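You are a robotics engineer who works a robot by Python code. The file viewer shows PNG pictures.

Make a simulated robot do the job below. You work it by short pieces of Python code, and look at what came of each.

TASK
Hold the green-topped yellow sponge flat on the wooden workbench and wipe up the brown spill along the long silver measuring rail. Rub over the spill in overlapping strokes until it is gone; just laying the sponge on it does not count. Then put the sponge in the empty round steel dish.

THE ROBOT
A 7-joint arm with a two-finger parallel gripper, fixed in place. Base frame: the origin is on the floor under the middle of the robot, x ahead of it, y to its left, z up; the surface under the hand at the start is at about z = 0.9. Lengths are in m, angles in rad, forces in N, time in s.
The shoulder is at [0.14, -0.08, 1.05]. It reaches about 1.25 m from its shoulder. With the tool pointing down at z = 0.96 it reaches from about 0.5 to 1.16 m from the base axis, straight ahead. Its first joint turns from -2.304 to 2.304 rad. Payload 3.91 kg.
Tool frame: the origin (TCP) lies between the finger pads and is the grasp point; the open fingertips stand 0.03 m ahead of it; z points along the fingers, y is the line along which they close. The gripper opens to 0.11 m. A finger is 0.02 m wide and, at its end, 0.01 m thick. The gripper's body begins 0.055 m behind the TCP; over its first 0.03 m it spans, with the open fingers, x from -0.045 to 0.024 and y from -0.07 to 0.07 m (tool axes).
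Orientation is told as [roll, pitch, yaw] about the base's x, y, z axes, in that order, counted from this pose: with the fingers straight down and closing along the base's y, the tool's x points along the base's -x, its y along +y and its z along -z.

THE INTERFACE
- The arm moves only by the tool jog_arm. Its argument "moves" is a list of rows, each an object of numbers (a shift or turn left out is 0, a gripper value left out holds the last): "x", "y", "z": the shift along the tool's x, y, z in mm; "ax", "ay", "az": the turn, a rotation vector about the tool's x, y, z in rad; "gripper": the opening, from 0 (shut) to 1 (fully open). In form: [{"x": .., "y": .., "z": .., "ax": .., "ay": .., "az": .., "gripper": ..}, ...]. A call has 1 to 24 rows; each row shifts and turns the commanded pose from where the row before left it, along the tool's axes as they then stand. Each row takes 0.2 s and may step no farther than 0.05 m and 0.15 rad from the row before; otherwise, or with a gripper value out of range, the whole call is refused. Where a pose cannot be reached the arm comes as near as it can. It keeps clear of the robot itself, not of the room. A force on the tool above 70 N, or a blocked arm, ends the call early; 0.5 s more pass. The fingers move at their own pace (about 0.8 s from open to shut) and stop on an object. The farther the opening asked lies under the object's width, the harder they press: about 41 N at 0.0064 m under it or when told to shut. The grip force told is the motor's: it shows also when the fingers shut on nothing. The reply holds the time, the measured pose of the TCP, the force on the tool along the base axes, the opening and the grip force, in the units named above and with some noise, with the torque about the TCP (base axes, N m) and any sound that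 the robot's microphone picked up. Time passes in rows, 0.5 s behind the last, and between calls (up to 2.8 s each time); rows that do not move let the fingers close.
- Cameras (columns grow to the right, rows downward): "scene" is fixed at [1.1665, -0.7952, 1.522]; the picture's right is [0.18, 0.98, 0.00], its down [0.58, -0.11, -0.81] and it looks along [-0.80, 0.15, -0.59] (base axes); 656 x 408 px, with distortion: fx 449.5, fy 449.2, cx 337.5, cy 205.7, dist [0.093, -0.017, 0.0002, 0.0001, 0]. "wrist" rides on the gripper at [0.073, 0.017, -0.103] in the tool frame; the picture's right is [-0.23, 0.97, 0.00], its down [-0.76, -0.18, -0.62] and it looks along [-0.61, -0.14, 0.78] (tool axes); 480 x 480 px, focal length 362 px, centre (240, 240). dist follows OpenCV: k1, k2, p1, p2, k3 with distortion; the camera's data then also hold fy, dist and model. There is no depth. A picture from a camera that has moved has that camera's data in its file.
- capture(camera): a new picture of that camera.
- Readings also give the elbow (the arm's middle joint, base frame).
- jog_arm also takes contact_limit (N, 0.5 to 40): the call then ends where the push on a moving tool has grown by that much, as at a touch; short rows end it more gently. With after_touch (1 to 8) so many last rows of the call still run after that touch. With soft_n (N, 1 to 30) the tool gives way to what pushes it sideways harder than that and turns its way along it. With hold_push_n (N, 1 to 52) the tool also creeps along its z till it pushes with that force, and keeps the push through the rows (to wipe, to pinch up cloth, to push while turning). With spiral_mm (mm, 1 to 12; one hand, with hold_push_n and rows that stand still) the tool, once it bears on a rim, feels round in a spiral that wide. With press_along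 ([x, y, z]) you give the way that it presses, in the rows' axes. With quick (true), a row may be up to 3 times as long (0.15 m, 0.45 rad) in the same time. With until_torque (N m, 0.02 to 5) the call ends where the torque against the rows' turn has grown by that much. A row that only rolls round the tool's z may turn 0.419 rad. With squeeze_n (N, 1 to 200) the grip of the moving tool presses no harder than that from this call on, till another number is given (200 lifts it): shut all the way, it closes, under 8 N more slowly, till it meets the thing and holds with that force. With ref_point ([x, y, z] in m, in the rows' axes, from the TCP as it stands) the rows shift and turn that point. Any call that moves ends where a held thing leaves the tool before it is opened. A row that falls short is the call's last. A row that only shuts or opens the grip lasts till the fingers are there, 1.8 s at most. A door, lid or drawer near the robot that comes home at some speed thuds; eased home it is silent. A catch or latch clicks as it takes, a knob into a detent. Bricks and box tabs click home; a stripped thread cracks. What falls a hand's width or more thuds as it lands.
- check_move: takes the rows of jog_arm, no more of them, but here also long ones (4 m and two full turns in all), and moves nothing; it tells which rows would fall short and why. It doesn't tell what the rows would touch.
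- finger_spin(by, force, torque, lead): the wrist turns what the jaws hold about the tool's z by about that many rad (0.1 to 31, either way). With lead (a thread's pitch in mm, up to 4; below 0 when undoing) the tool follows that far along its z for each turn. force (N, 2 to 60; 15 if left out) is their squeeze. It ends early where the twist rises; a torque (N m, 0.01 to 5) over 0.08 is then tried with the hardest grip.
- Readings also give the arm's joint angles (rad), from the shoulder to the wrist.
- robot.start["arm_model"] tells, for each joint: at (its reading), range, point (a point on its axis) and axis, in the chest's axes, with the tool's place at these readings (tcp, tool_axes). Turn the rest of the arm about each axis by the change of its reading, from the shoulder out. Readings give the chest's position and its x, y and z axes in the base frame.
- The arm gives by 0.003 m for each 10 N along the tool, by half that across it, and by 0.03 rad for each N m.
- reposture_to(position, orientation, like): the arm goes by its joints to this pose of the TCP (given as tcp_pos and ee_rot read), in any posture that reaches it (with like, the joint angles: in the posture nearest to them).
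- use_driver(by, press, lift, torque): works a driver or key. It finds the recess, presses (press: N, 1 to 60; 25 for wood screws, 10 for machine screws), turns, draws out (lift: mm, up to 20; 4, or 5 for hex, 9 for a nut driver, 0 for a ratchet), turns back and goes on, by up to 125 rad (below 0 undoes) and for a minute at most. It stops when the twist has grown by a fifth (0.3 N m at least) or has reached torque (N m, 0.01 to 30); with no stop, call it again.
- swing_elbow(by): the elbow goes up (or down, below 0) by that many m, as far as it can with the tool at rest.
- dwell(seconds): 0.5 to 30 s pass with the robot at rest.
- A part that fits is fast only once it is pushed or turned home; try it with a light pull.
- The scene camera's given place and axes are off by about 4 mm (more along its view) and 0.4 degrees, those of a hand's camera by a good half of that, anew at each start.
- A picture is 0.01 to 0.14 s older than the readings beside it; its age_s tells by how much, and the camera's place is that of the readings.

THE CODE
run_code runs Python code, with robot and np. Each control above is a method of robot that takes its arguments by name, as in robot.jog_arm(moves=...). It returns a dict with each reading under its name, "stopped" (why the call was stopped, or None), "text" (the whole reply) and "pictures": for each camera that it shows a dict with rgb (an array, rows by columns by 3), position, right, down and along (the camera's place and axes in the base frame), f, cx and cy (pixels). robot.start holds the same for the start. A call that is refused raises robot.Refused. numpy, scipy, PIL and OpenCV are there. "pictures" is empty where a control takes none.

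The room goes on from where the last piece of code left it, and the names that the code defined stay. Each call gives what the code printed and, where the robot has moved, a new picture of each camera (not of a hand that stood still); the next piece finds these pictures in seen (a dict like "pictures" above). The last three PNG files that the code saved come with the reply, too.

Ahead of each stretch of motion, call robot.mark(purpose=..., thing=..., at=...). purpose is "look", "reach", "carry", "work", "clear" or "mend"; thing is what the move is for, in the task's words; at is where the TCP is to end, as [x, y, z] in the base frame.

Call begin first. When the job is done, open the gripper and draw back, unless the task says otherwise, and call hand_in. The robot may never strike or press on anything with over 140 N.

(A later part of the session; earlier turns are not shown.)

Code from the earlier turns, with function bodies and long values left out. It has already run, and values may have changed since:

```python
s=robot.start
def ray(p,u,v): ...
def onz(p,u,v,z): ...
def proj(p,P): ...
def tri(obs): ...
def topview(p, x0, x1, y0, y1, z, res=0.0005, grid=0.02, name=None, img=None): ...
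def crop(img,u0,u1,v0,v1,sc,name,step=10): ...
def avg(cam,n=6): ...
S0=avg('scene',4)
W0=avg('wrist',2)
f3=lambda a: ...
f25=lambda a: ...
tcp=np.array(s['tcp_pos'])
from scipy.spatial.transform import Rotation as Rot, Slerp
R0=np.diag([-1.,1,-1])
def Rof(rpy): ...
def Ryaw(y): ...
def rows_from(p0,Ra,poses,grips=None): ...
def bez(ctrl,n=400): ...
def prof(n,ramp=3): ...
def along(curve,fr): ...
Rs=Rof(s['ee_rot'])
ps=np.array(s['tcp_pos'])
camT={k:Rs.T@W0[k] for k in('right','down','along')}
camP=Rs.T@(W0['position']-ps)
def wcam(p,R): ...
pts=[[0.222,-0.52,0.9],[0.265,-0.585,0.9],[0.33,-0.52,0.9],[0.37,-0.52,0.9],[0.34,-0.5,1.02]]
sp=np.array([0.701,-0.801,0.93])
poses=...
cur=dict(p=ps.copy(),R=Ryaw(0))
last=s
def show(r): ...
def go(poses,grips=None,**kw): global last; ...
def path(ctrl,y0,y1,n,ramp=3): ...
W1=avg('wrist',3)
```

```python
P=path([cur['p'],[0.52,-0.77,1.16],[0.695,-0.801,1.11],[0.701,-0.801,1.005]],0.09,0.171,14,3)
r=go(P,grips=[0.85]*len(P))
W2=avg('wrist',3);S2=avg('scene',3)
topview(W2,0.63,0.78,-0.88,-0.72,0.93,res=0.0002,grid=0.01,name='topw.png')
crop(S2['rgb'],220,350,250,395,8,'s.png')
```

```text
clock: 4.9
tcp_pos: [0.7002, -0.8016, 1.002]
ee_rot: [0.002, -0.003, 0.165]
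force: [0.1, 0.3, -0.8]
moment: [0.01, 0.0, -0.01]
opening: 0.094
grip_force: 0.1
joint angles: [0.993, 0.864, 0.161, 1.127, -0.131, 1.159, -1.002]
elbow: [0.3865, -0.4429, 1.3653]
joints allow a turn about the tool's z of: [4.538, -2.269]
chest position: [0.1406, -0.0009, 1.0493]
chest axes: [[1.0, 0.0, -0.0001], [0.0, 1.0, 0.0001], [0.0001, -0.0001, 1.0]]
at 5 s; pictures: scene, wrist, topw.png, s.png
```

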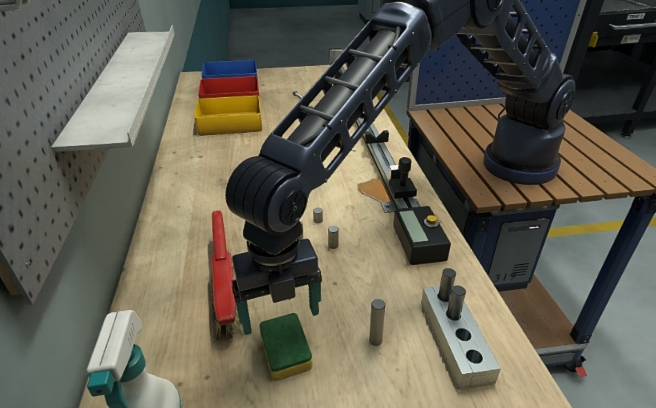

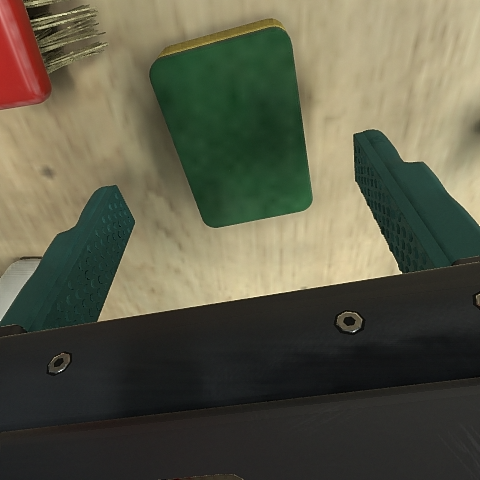

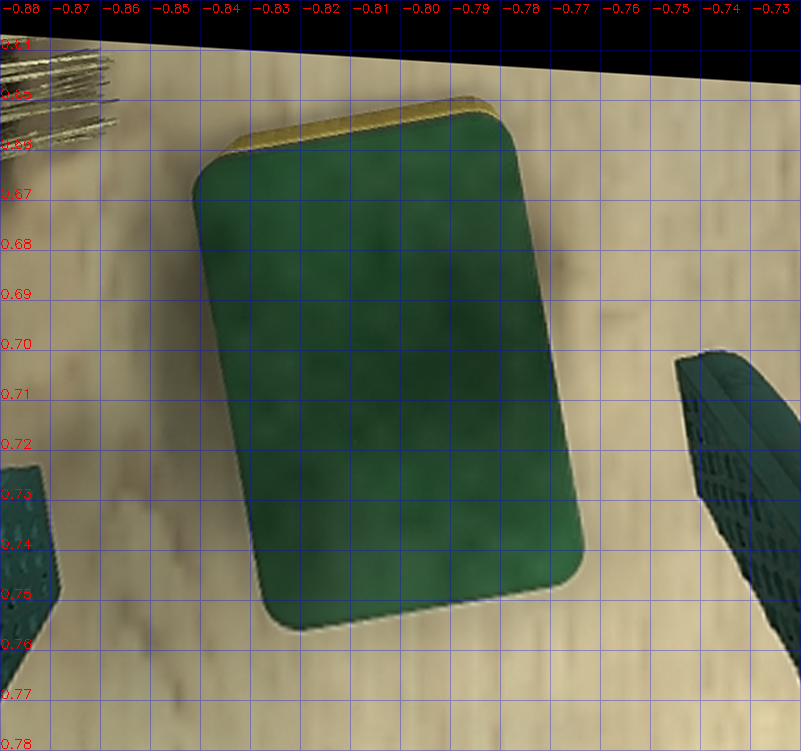

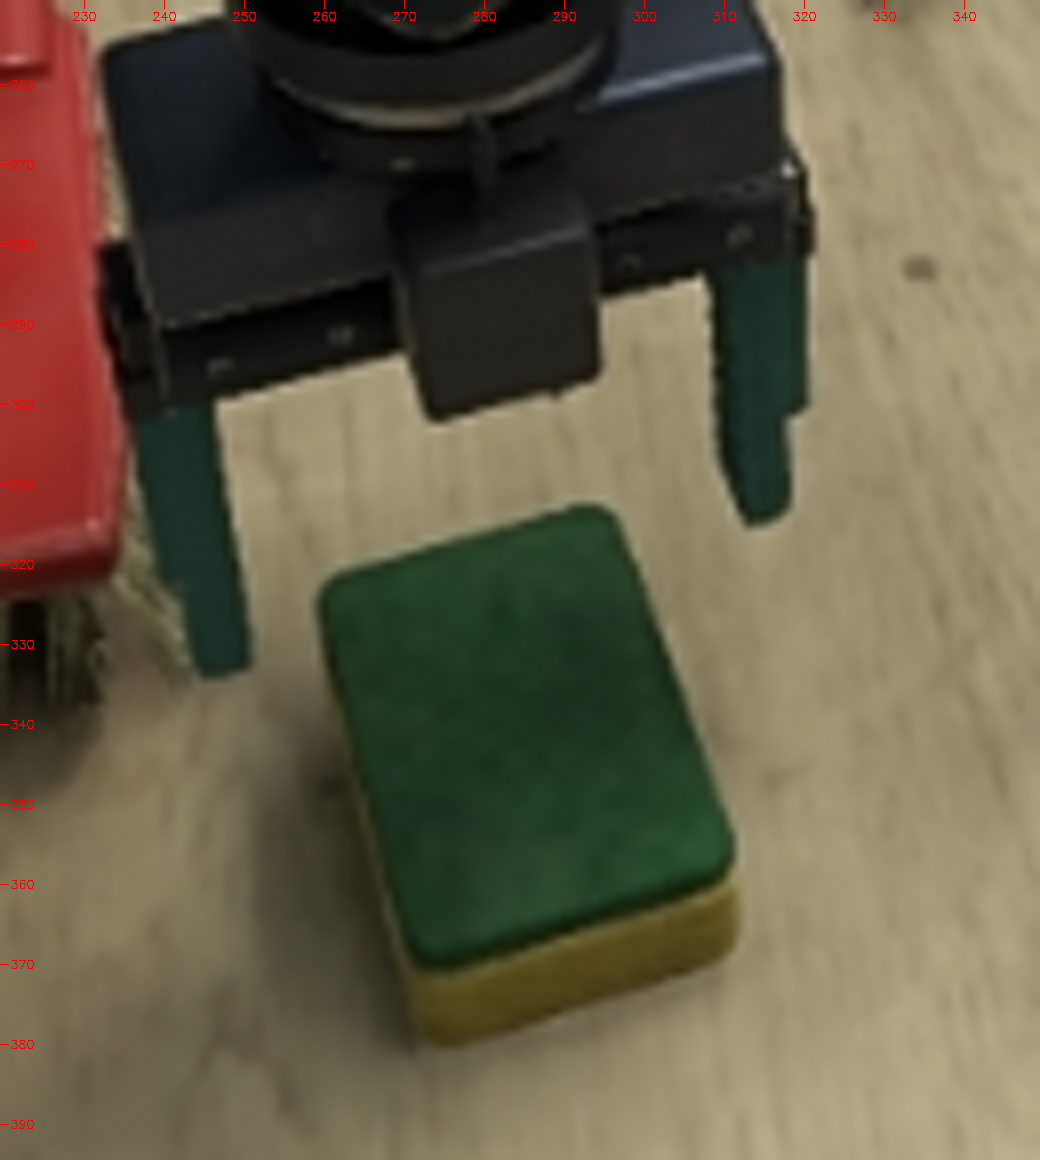

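```python
def tcp_from_cam(W):
    Rm=np.stack([W['right'],W['down'],W['along']],1)@np.linalg.inv(np.stack([camT['right'],camT['down'],camT['along']],1))
    return W['position']-Rm@camP, Rot.from_matrix(Rm@R0.T).as_euler('xyz')
print(tcp_from_cam(W2))
G=[0.7025,-0.802,0.940]
robot.mark(purpose='reach',thing='green-topped yellow sponge',at=G)
P=path([cur['p'],G],0.171,0.173,5,2)
P2=P+[P[-1]]*2
r=go(P2,grips=[0.85]*len(P)+[0,0],squeeze_n=25)
W3=avg('wrist',3);S3=avg('scene',3)
print(tcp_from_cam(W3))
topview(W3,0.63,0.78,-0.88,-0.72,0.931,res=0.0002,grid=0.01,name='topw.png')
crop(S3['rgb'],220,350,270,405,8,'s.png')
```

```text
(array([ 0.70072391, -0.80037557,  1.00348505]), array([ 0.0014136 , -0.00018043,  0.16675611]))
clock: 9.9
tcp_pos: [0.7028, -0.8013, 0.9408]
ee_rot: [0.002, 0.0, 0.174]
force: [0.9, -0.1, 1.8]
mean force: [0.62, 0.34, 2.26]
moment: [0.02, -0.02, -0.04]
opening: 0.0247
grip_force: 18.0
joint angles: [0.99, 0.92, 0.154, 1.154, -0.136, 1.079, -1.007]
elbow: [0.398, -0.459, 1.3445]
joints allow a turn about the tool's z of: [4.538, -2.269]
chest position: [0.1405, -0.0009, 1.0493]
chest axes: [[1.0, 0.0, 0.0], [0.0, 1.0, 0.0], [0.0, 0.0, 1.0]]
(array([ 0.70341836, -0.80149035,  0.94016181]), array([ 1.99638419e-03, -1.02420186e-05,  1.75173511e-01]))
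at 10 s; pictures: scene, wrist, topw.png, s.png
```

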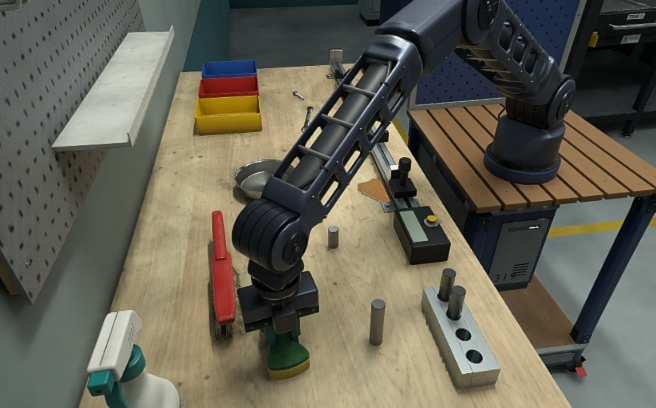

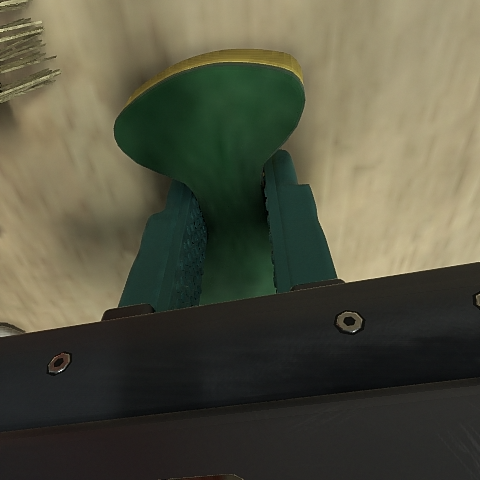

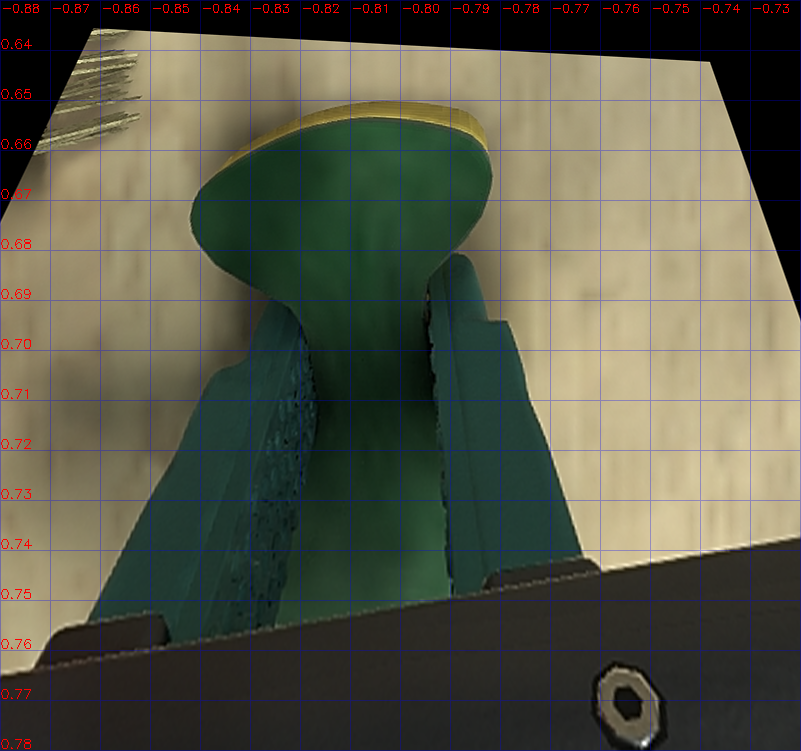

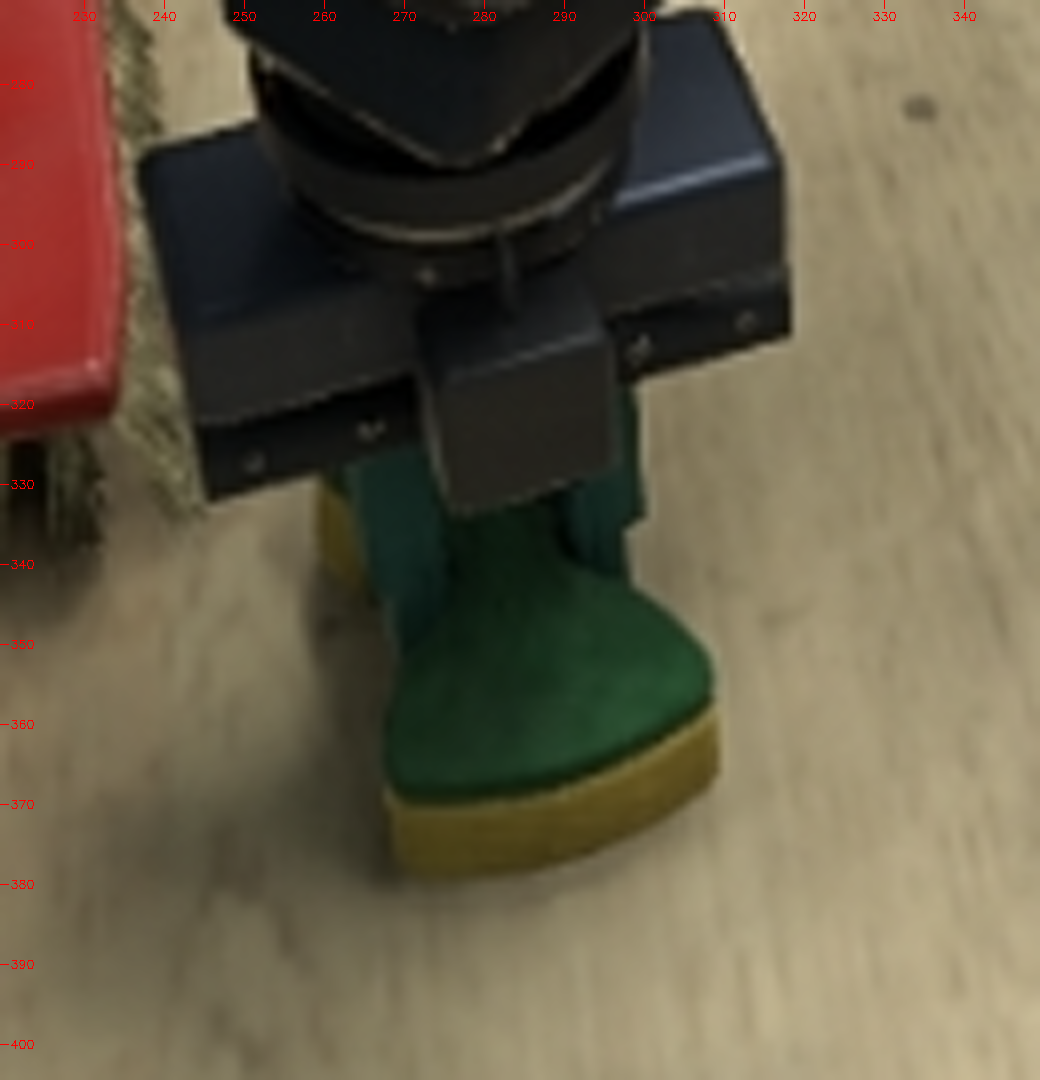

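```python
H=[0.19,-0.602,0.952]
robot.mark(purpose='carry',thing='green-topped yellow sponge',at=[0.19,-0.602,0.938])
ctrl=[cur['p'],[0.70,-0.802,1.09],[0.50,-0.74,1.08],[0.19,-0.602,1.09],H]
n=20;fr=prof(n,3.5);Pp=along(bez(ctrl),fr)
t=np.clip((fr-0.06)/(0.95-0.06),0,1)
P=[(Pp[i],Ryaw(0.173+(np.pi/2-0.173)*t[i])) for i in range(n)]
print(np.round(Pp,3))
ck=robot.check_move(moves=rows_from(cur['p'],cur['R'],P))['text'];print(ck)
if 'every row' in ck:
    r=go(P,grips=[0.35]*n)
    W4=avg('wrist',3);S4=avg('scene',4)
    print(tcp_from_cam(W4))
    crop(S4['rgb'],300,440,110,230,8,'s.png')
```

```text
[[ 0.702 -0.802  0.948]
 [ 0.699 -0.801  0.967]
 [ 0.688 -0.798  0.994]
 [ 0.663 -0.789  1.022]
 [ 0.63  -0.778  1.041]
 [ 0.596 -0.765  1.053]
 [ 0.56  -0.752  1.061]
 [ 0.523 -0.739  1.065]
 [ 0.487 -0.725  1.068]
 [ 0.451 -0.71   1.068]
 [ 0.414 -0.696  1.067]
 [ 0.378 -0.681  1.064]
 [ 0.342 -0.667  1.059]
 [ 0.307 -0.652  1.051]
 [ 0.272 -0.638  1.041]
 [ 0.239 -0.623  1.025]
 [ 0.21  -0.611  1.003]
 [ 0.195 -0.604  0.978]
 [ 0.19  -0.602  0.96 ]
 [ 0.19  -0.602  0.952]]
every row is in reach
clock: 14.3
tcp_pos: [0.1886, -0.6023, 0.9549]
ee_rot: [-0.005, 0.0, 1.575]
force: [0.2, 0.4, -0.6]
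moment: [-0.01, 0.02, -0.03]
opening: 0.0395
grip_force: 7.9
joint angles: [1.815, 0.335, 0.382, 2.238, -0.215, 0.6, -2.848]
elbow: [0.106, -0.2946, 1.5476]
joints allow a turn about the tool's z of: [6.283, -0.524]
chest position: [0.1405, -0.0009, 1.0493]
chest axes: [[1.0, -0.0001, 0.0], [0.0001, 1.0, 0.0001], [0.0, -0.0001, 1.0]]
(array([ 0.18684497, -0.60345425,  0.95510037]), array([-1.40895372e-03,  2.97265133e-03,  1.57261416e+00]))
at 14 s; pictures: scene, wrist, s.png
```

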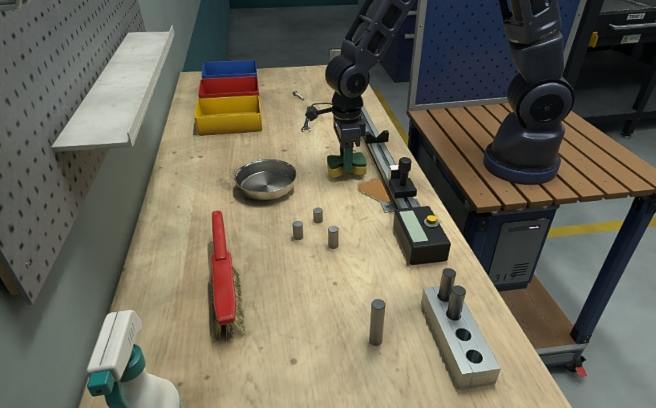

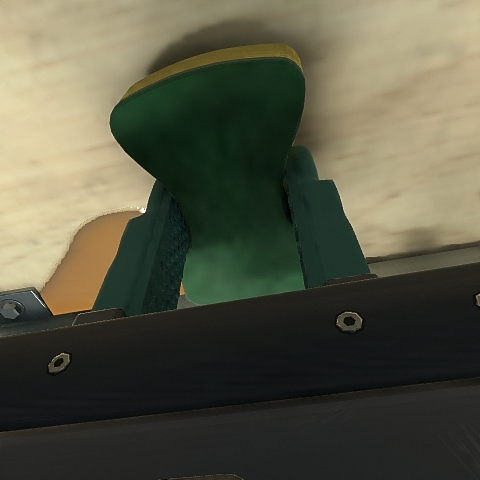

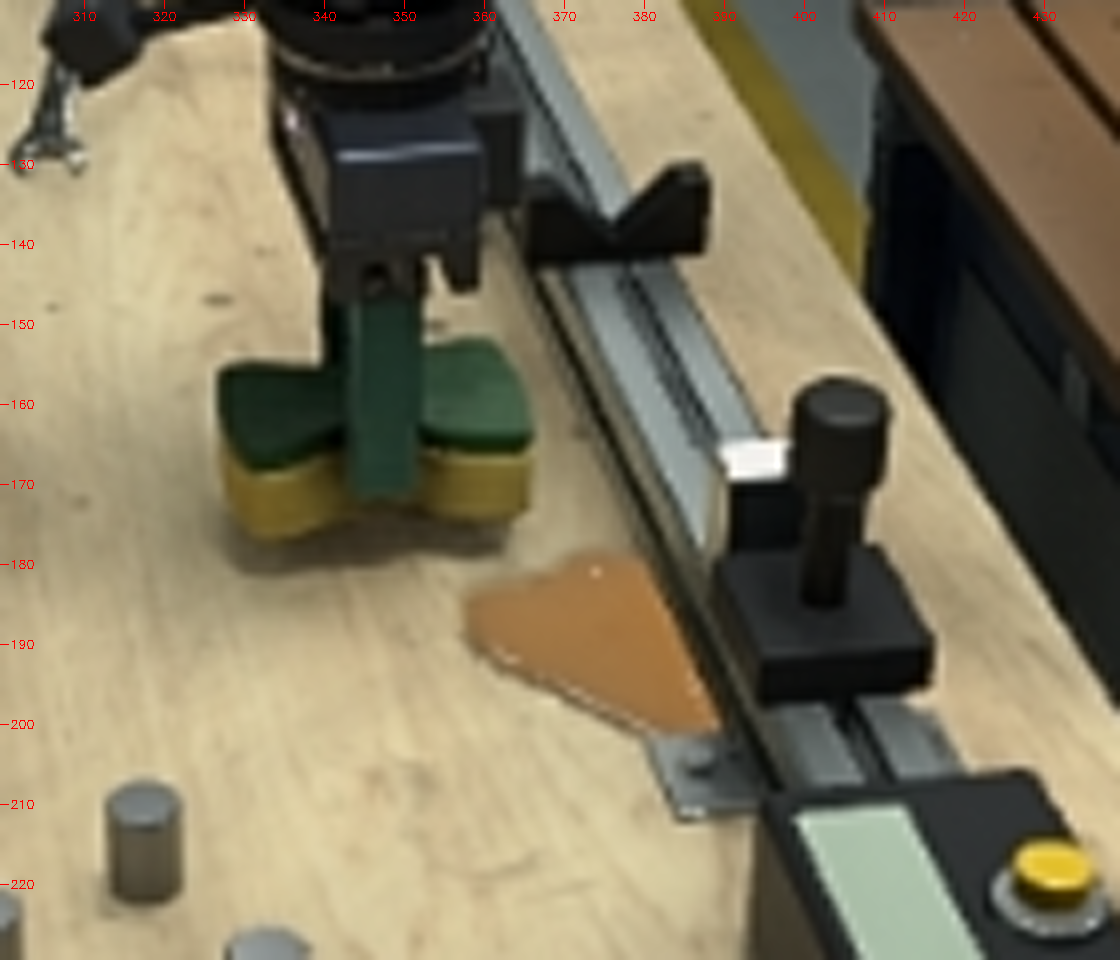

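```python
topview(W4,0.10,0.40,-0.68,-0.46,0.9,res=0.00025,grid=0.02,name='topw.png')
robot.mark(purpose='work',thing='brown spill',at=[0.188,-0.602,0.937])
P=[(cur['p']+[0,0,-d],cur['R']) for d in (0.005,0.010,0.014,0.017,0.0185)]
r=go(P,contact_limit=7)
W5=avg('wrist',3);S5=avg('scene',4)
print(tcp_from_cam(W5))
crop(S5['rgb'],300,440,110,230,8,'s.png')
```

```text
clock: 15.7
tcp_pos: [0.1892, -0.6011, 0.9372]
ee_rot: [-0.003, 0.0, 1.57]
force: [-0.7, 1.2, 6.1]
moment: [0.06, 0.0, 0.01]
opening: 0.0397
grip_force: 7.9
joint angles: [1.799, 0.365, 0.367, 2.244, -0.236, 0.565, -2.826]
elbow: [0.0991, -0.3075, 1.5406]
joints allow a turn about the tool's z of: [6.283, -0.524]
chest position: [0.1405, -0.0008, 1.0493]
chest axes: [[1.0, -0.0001, 0.0], [0.0001, 1.0, 0.0], [0.0, 0.0, 1.0]]
(array([ 0.18799501, -0.60430228,  0.93748633]), array([-0.00216709,  0.00321843,  1.5715492 ]))
at 16 s; pictures: scene, wrist, topw.png, s.png
```

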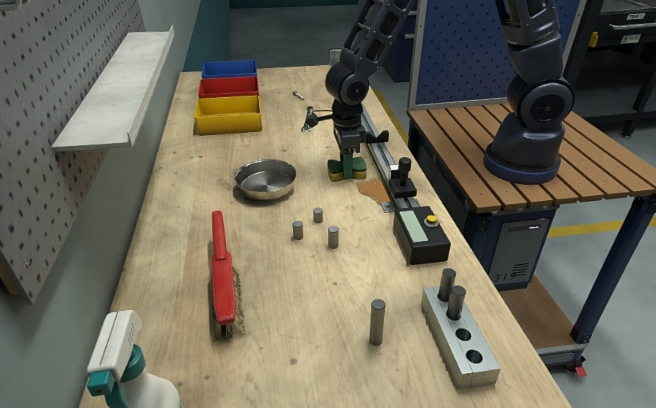

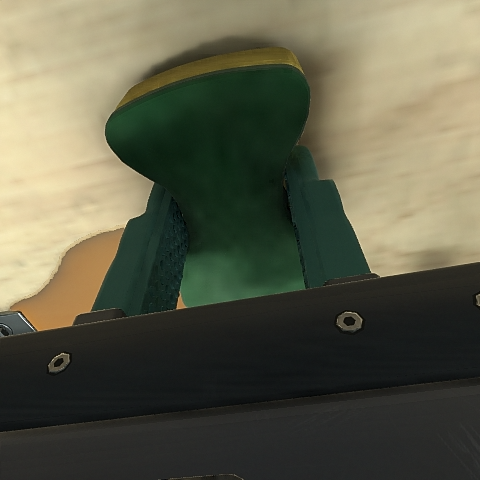

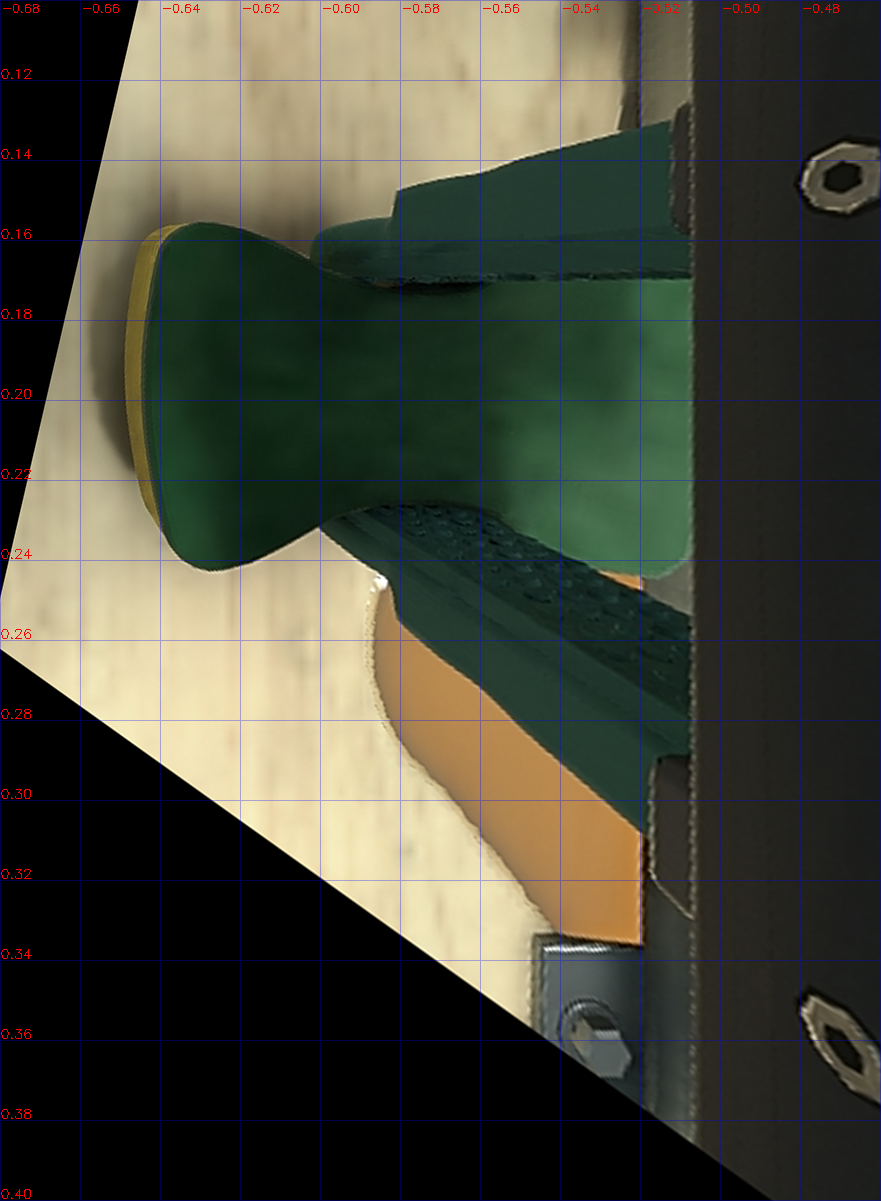

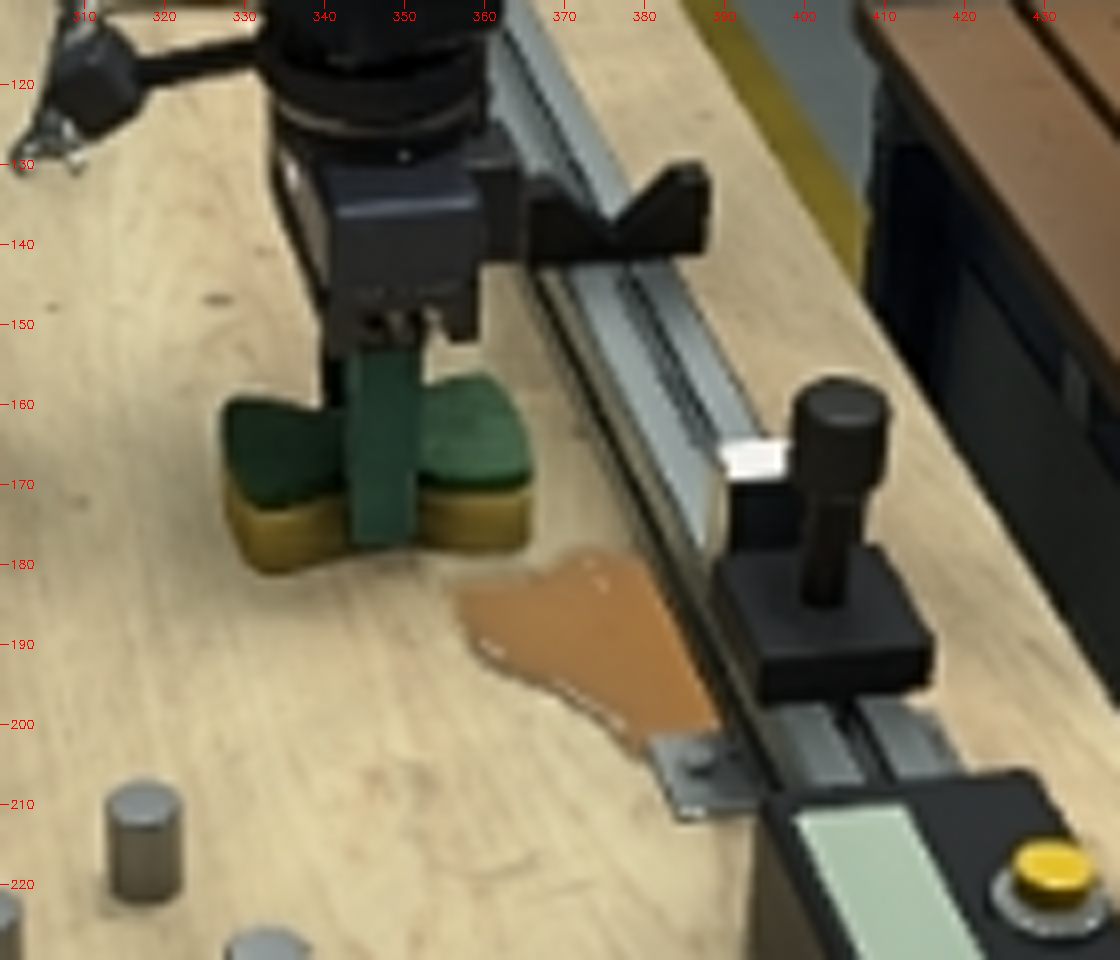

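```python
def seg(a,b,n,ramp=2):
    a=np.array(a,float);b=np.array(b,float)
    return [a+(b-a)*f for f in prof(n,ramp)]
def wipe(xy,push=6,**kw):
    z=cur['p'][2]
    P=[(np.array([q[0],q[1],z]),cur['R'] if len(q)<3 else Ryaw(q[2])) for q in xy]
    return go(P,hold_push_n=push,**kw)
def look():
    global W,S
    W=avg('wrist',3);S=avg('scene',4)
    print(tcp_from_cam(W))
    crop(S['rgb'],300,440,120,240,8,'s.png')
    topview(W,0.12,0.42,-0.68,-0.46,0.9,res=0.0003,grid=0.02,name='topw.png')
robot.mark(purpose='work',thing='brown spill',at=[0.185,-0.585,0.937])
xy=seg([0.19,-0.602],[0.33,-0.599],10)+[q[:2] for q in along(bez([[0.33,-0.599,0],[0.28,-0.599,0],[0.29,-0.585,0],[0.26,-0.585,0],[0.185,-0.585,0]]),prof(11,2))]
r=wipe(xy)
look()
```

```text
clock: 20.5
tcp_pos: [0.1858, -0.5854, 0.936]
ee_rot: [-0.006, 0.0, 1.574]
force: [3.2, -0.7, 5.4]
moment: [-0.04, -0.14, 0.0]
opening: 0.0396
grip_force: 7.8
joint angles: [1.808, 0.344, 0.367, 2.285, -0.222, 0.545, -2.845]
elbow: [0.1038, -0.2987, 1.5439]
joints allow a turn about the tool's z of: [6.283, -0.524]
chest position: [0.1405, -0.0008, 1.0493]
chest axes: [[1.0, -0.0001, -0.0001], [0.0001, 1.0, 0.0], [0.0001, 0.0, 1.0]]
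(array([ 0.18332195, -0.58762194,  0.93645231]), array([-0.00565517,  0.00300795,  1.57485874]))
at 20 s; pictures: scene, wrist, s.png, topw.png
```

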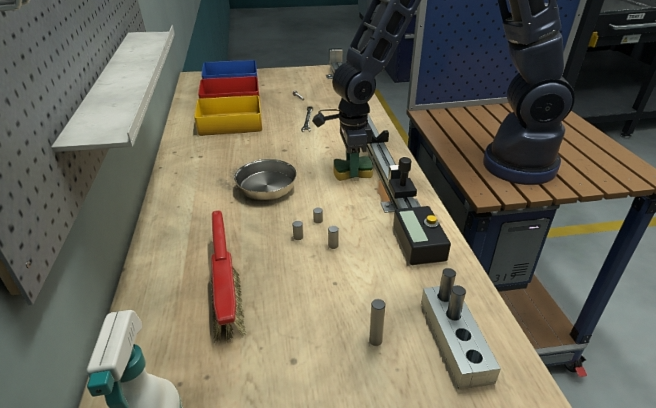

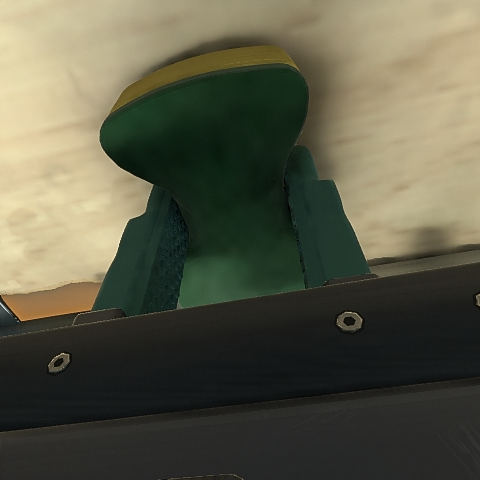

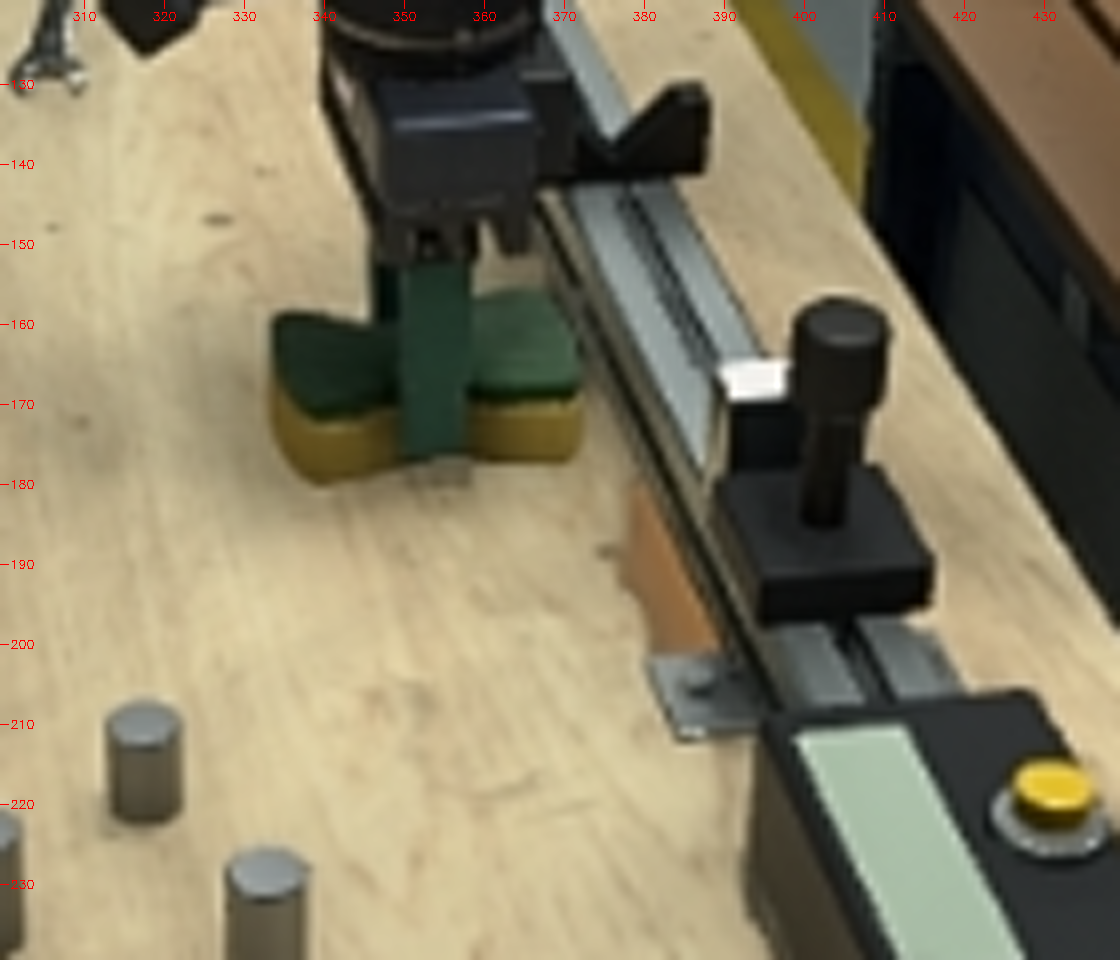

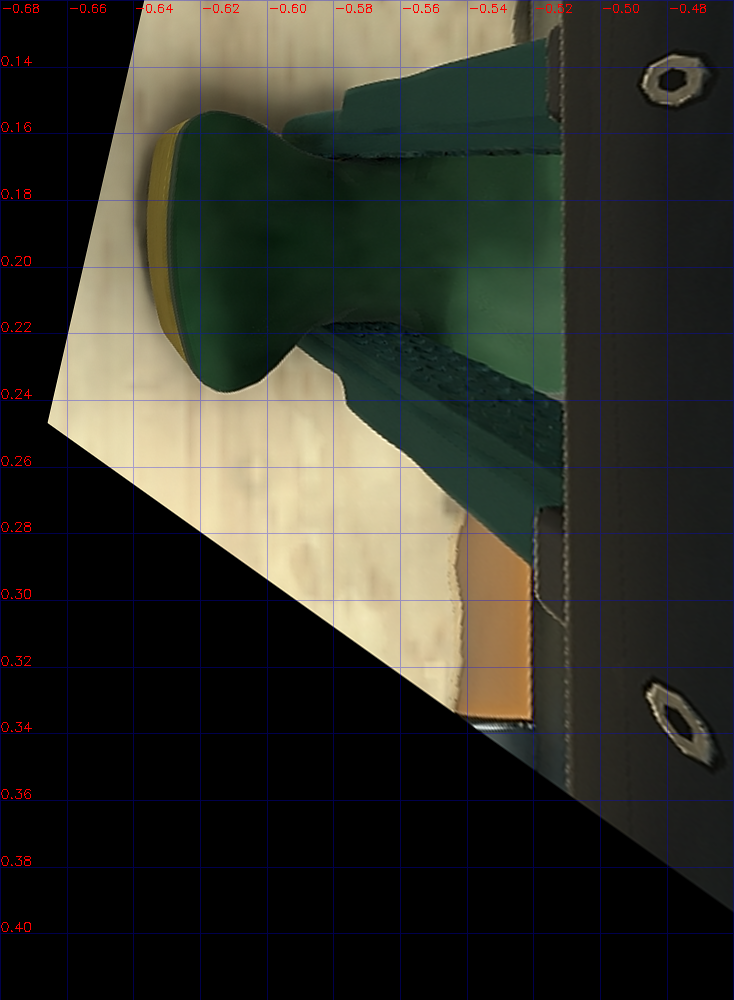

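```python
robot.mark(purpose='work',thing='brown spill',at=[0.19,-0.569,0.936])
xy=[q[:2] for q in along(bez([[0.185,-0.585,0],[0.19,-0.569,0],[0.195,-0.569,0],[0.22,-0.5695,0],[0.298,-0.5695,0]]),prof(11,2.5))]+seg([0.298,-0.5695],[0.19,-0.569],10,2.5)
r=wipe(xy)
look()
```

```text
clock: 25.1
tcp_pos: [0.1911, -0.569, 0.9341]
ee_rot: [-0.009, 0.004, 1.574]
force: [4.4, -1.6, 7.0]
moment: [-0.02, -0.19, -0.01]
opening: 0.0397
grip_force: 8.8
joint angles: [1.796, 0.326, 0.365, 2.318, -0.213, 0.524, -2.836]
elbow: [0.1102, -0.2904, 1.5498]
joints allow a turn about the tool's z of: [6.283, -0.524]
chest position: [0.1406, -0.0008, 1.0493]
chest axes: [[1.0, -0.0001, -0.0001], [0.0001, 1.0, 0.0], [0.0001, 0.0, 1.0]]
(array([ 0.18979841, -0.57024985,  0.93544979]), array([-0.00716111,  0.00479639,  1.57438107]))
at 27 s; pictures: scene, wrist, s.png, topw.png
```

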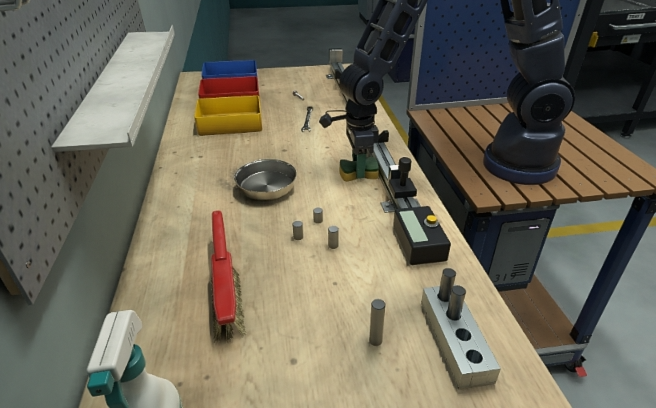

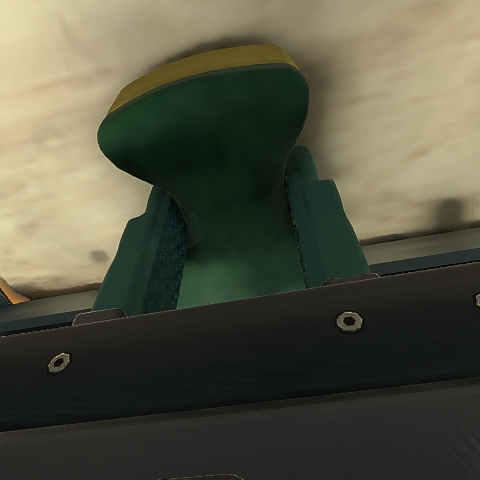

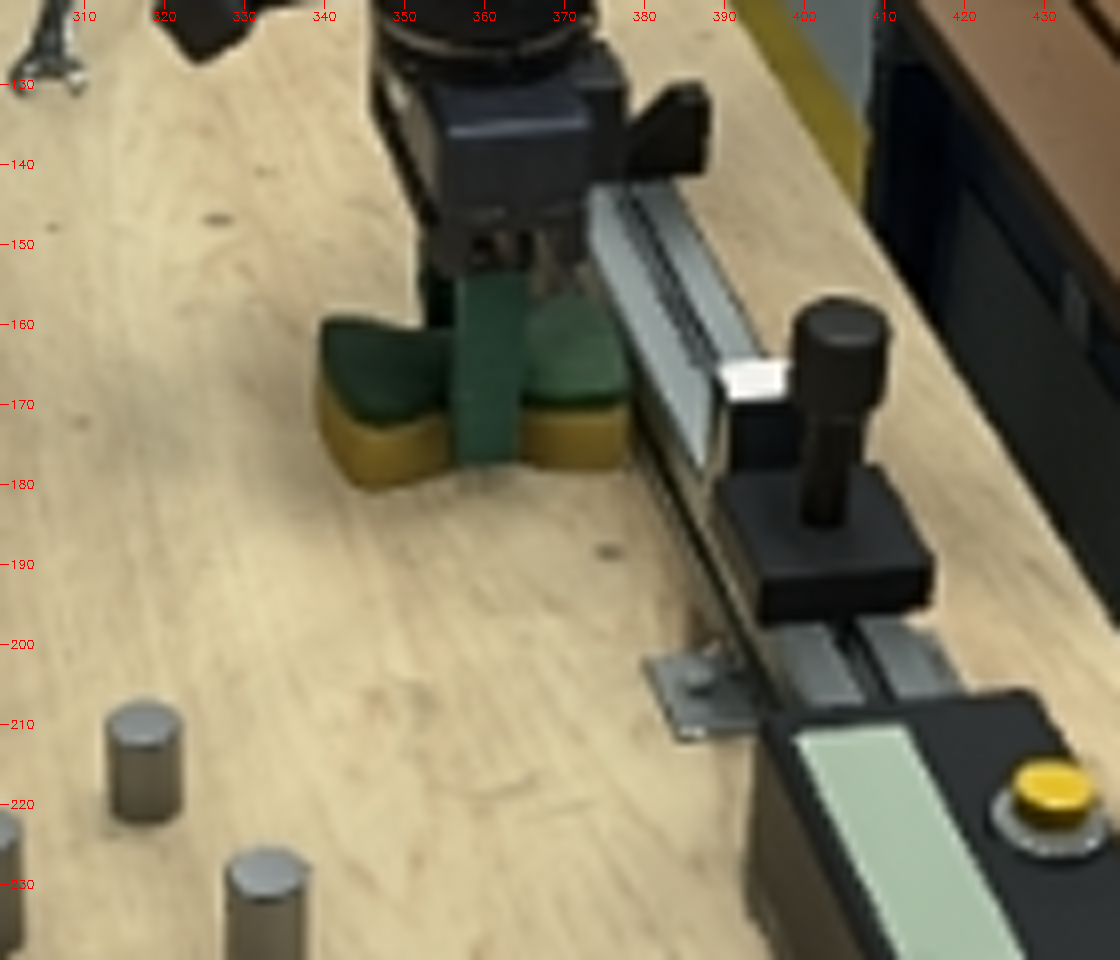

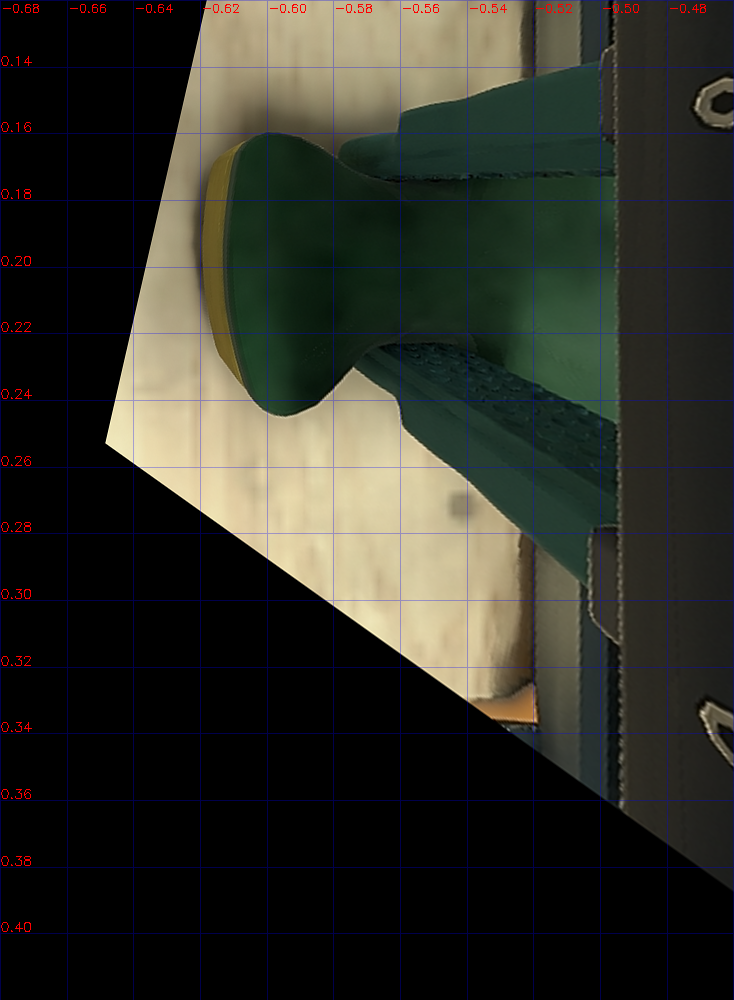

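```python
robot.mark(purpose='work',thing='brown spill',at=[0.212,-0.569,0.936])
xy=seg([0.19,-0.569],[0.310,-0.567],11,3)+seg([0.310,-0.567],[0.310,-0.581],2,1)+seg([0.310,-0.581],[0.310,-0.5665],2,1)+seg([0.310,-0.5665],[0.212,-0.5685],9,3)
r=wipe(xy,push=5)
look()
crop(W['rgb'],0,140,220,350,8,'w.png')
```

```text
clock: 33.1
tcp_pos: [0.2126, -0.5683, 0.9357]
ee_rot: [-0.008, 0.004, 1.574]
force: [3.7, -1.9, 4.7]
moment: [-0.06, -0.12, -0.01]
opening: 0.0396
grip_force: 7.7
joint angles: [1.747, 0.328, 0.361, 2.313, -0.215, 0.527, -2.789]
elbow: [0.1194, -0.2952, 1.5476]
joints allow a turn about the tool's z of: [6.283, -0.698]
chest position: [0.1406, -0.0009, 1.0493]
chest axes: [[1.0, -0.0001, -0.0001], [0.0001, 1.0, 0.0001], [0.0001, -0.0001, 1.0]]
(array([ 0.21088678, -0.57053706,  0.93622602]), array([-0.00489552,  0.00468951,  1.57276973]))
at 35 s; pictures: scene, wrist, s.png, topw.png, w.png
```

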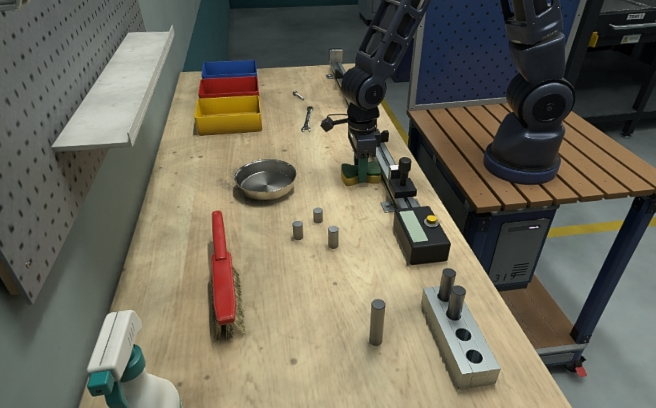

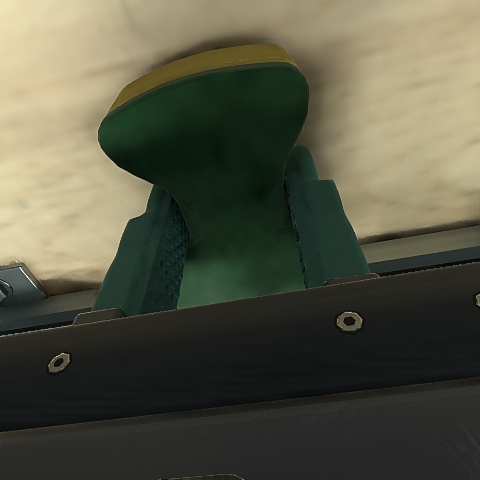

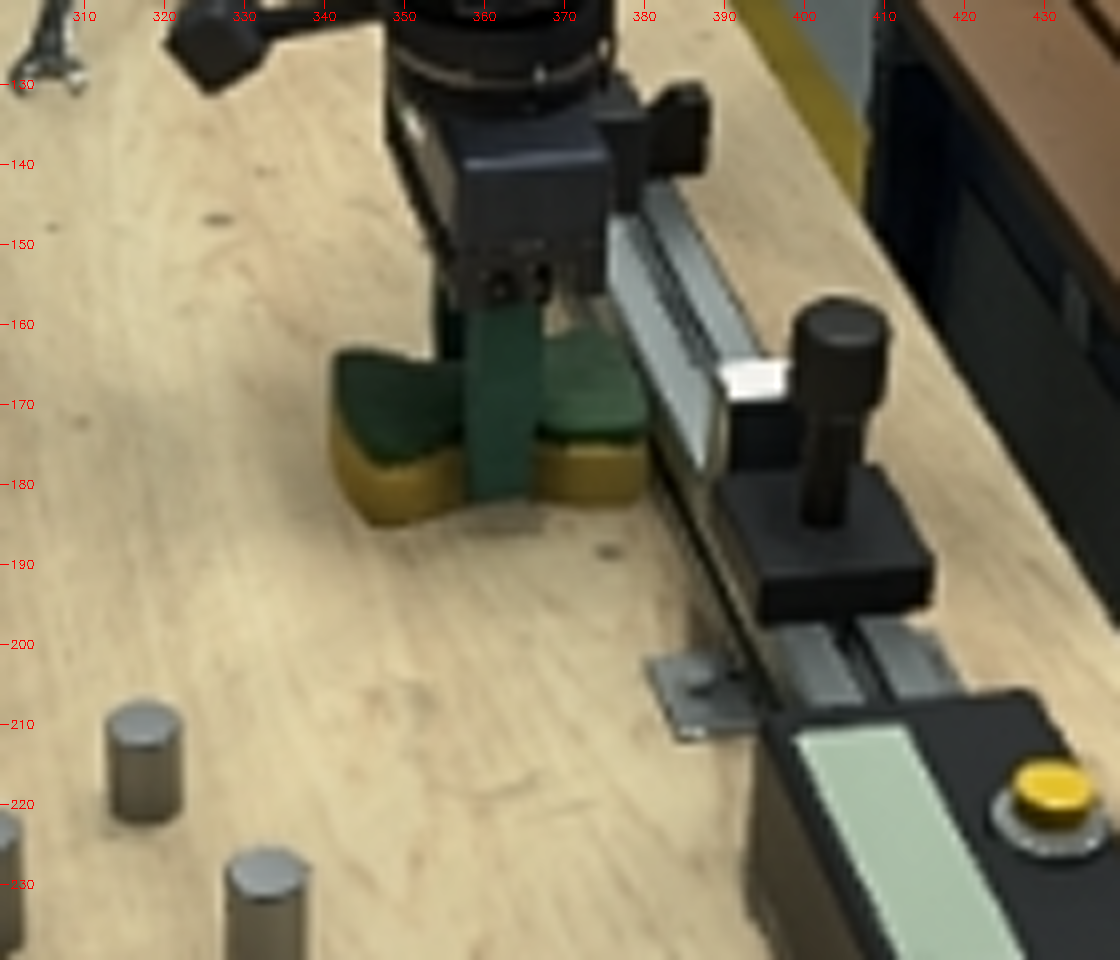

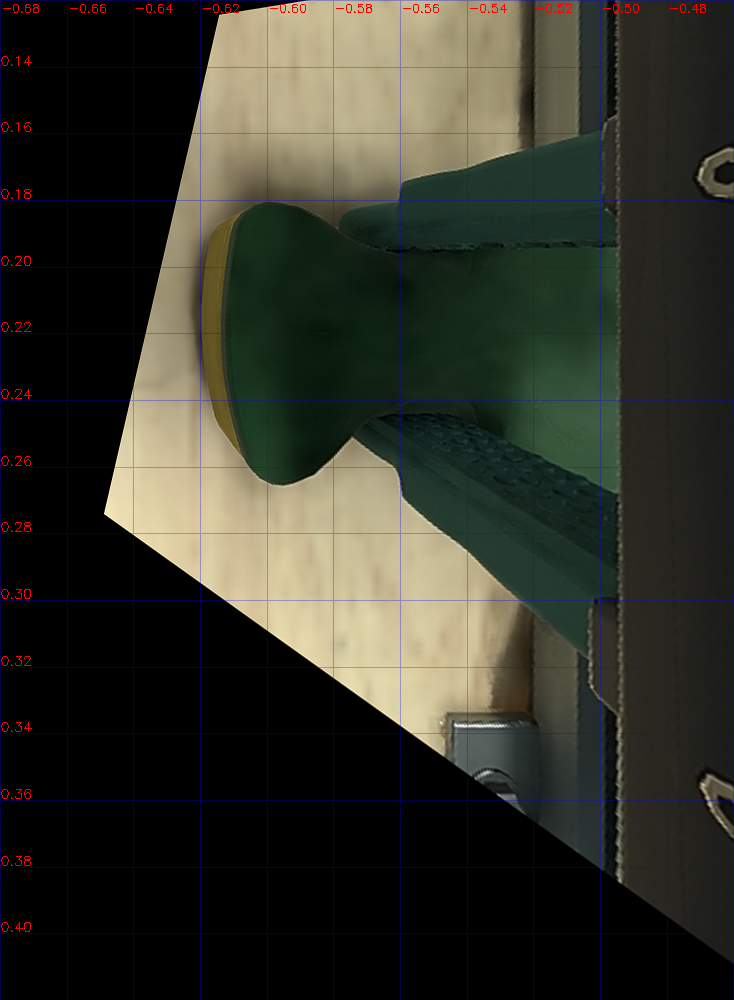

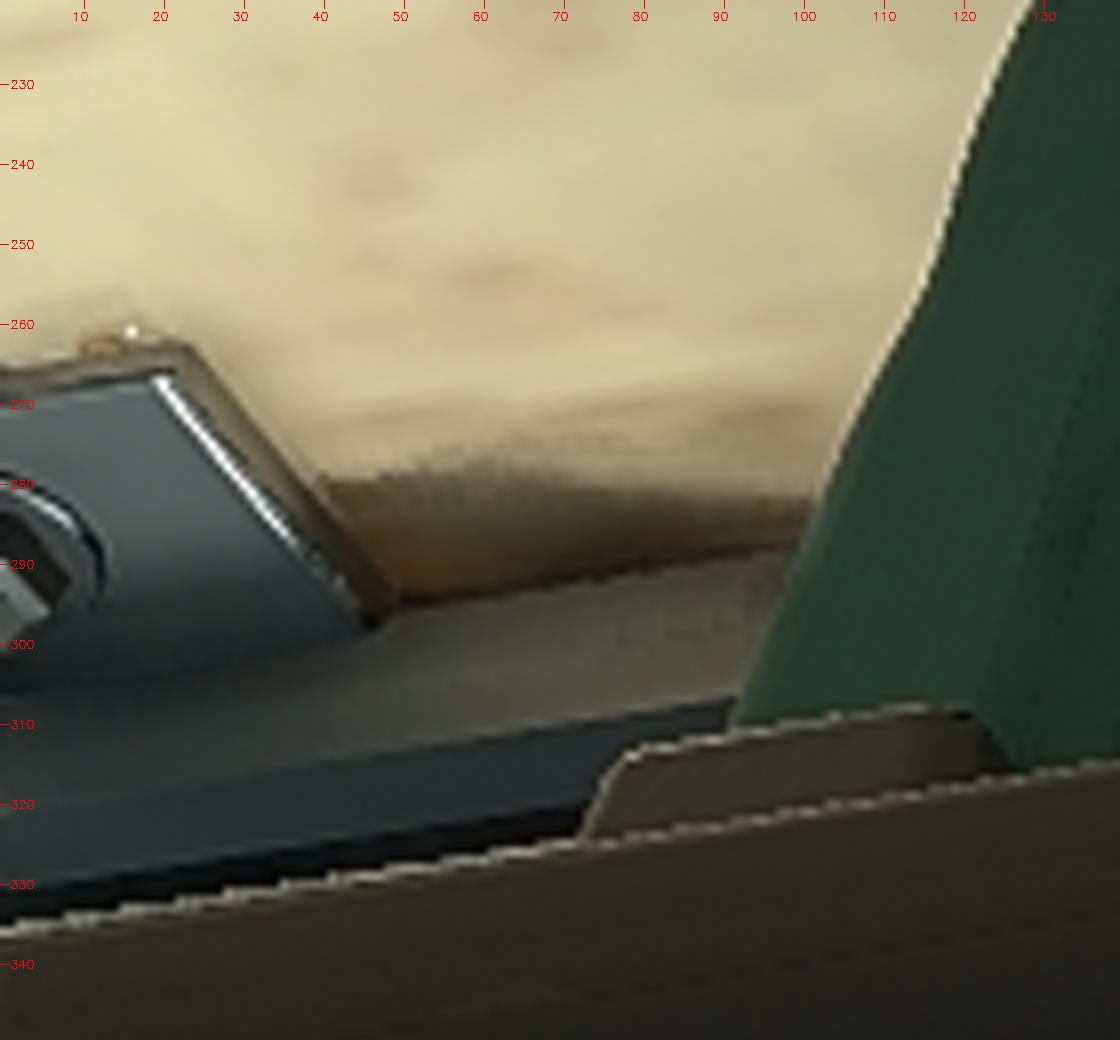

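```python
def ony(p,u,v,y):
    o,d=ray(p,u,v);return o+d*(y-o[1])/d[1]
print('plate top',ony(S0,390.5,169.5,-0.514),ony(S0,389.3,165,-0.514),'knob top',ony(S0,404.5,160,-0.494),ony(S0,398.5,161,-0.505))
robot.mark(purpose='work',thing='brown spill',at=[0.316,-0.567,0.936])
xy=seg([0.212,-0.5685],[0.316,-0.567],10,3)
r=wipe(xy,push=5)
look()
```

```text
plate top [ 0.30877753 -0.514       0.9768271 ] [ 0.29714937 -0.514       0.98210051] knob top [ 0.34047863 -0.494       1.01810449] [ 0.33294206 -0.505       1.01241629]
clock: 38.4
tcp_pos: [0.3151, -0.5695, 0.9355]
ee_rot: [0.001, 0.001, 1.572]
force: [-5.3, -1.4, 5.2]
moment: [-0.07, 0.18, 0.07]
opening: 0.0397
grip_force: 8.2
joint angles: [1.545, 0.36, 0.363, 2.26, -0.246, 0.555, -2.566]
elbow: [0.1593, -0.3088, 1.5426]
joints allow a turn about the tool's z of: [6.283, -1.222]
chest position: [0.1404, -0.0009, 1.0493]
chest axes: [[1.0, -0.0001, 0.0001], [0.0001, 1.0, 0.0001], [-0.0001, -0.0001, 1.0]]
(array([ 0.31164163, -0.57051707,  0.9355121 ]), array([0.00259279, 0.0060693 , 1.57211603]))
at 41 s; pictures: scene, wrist, s.png, topw.png
```

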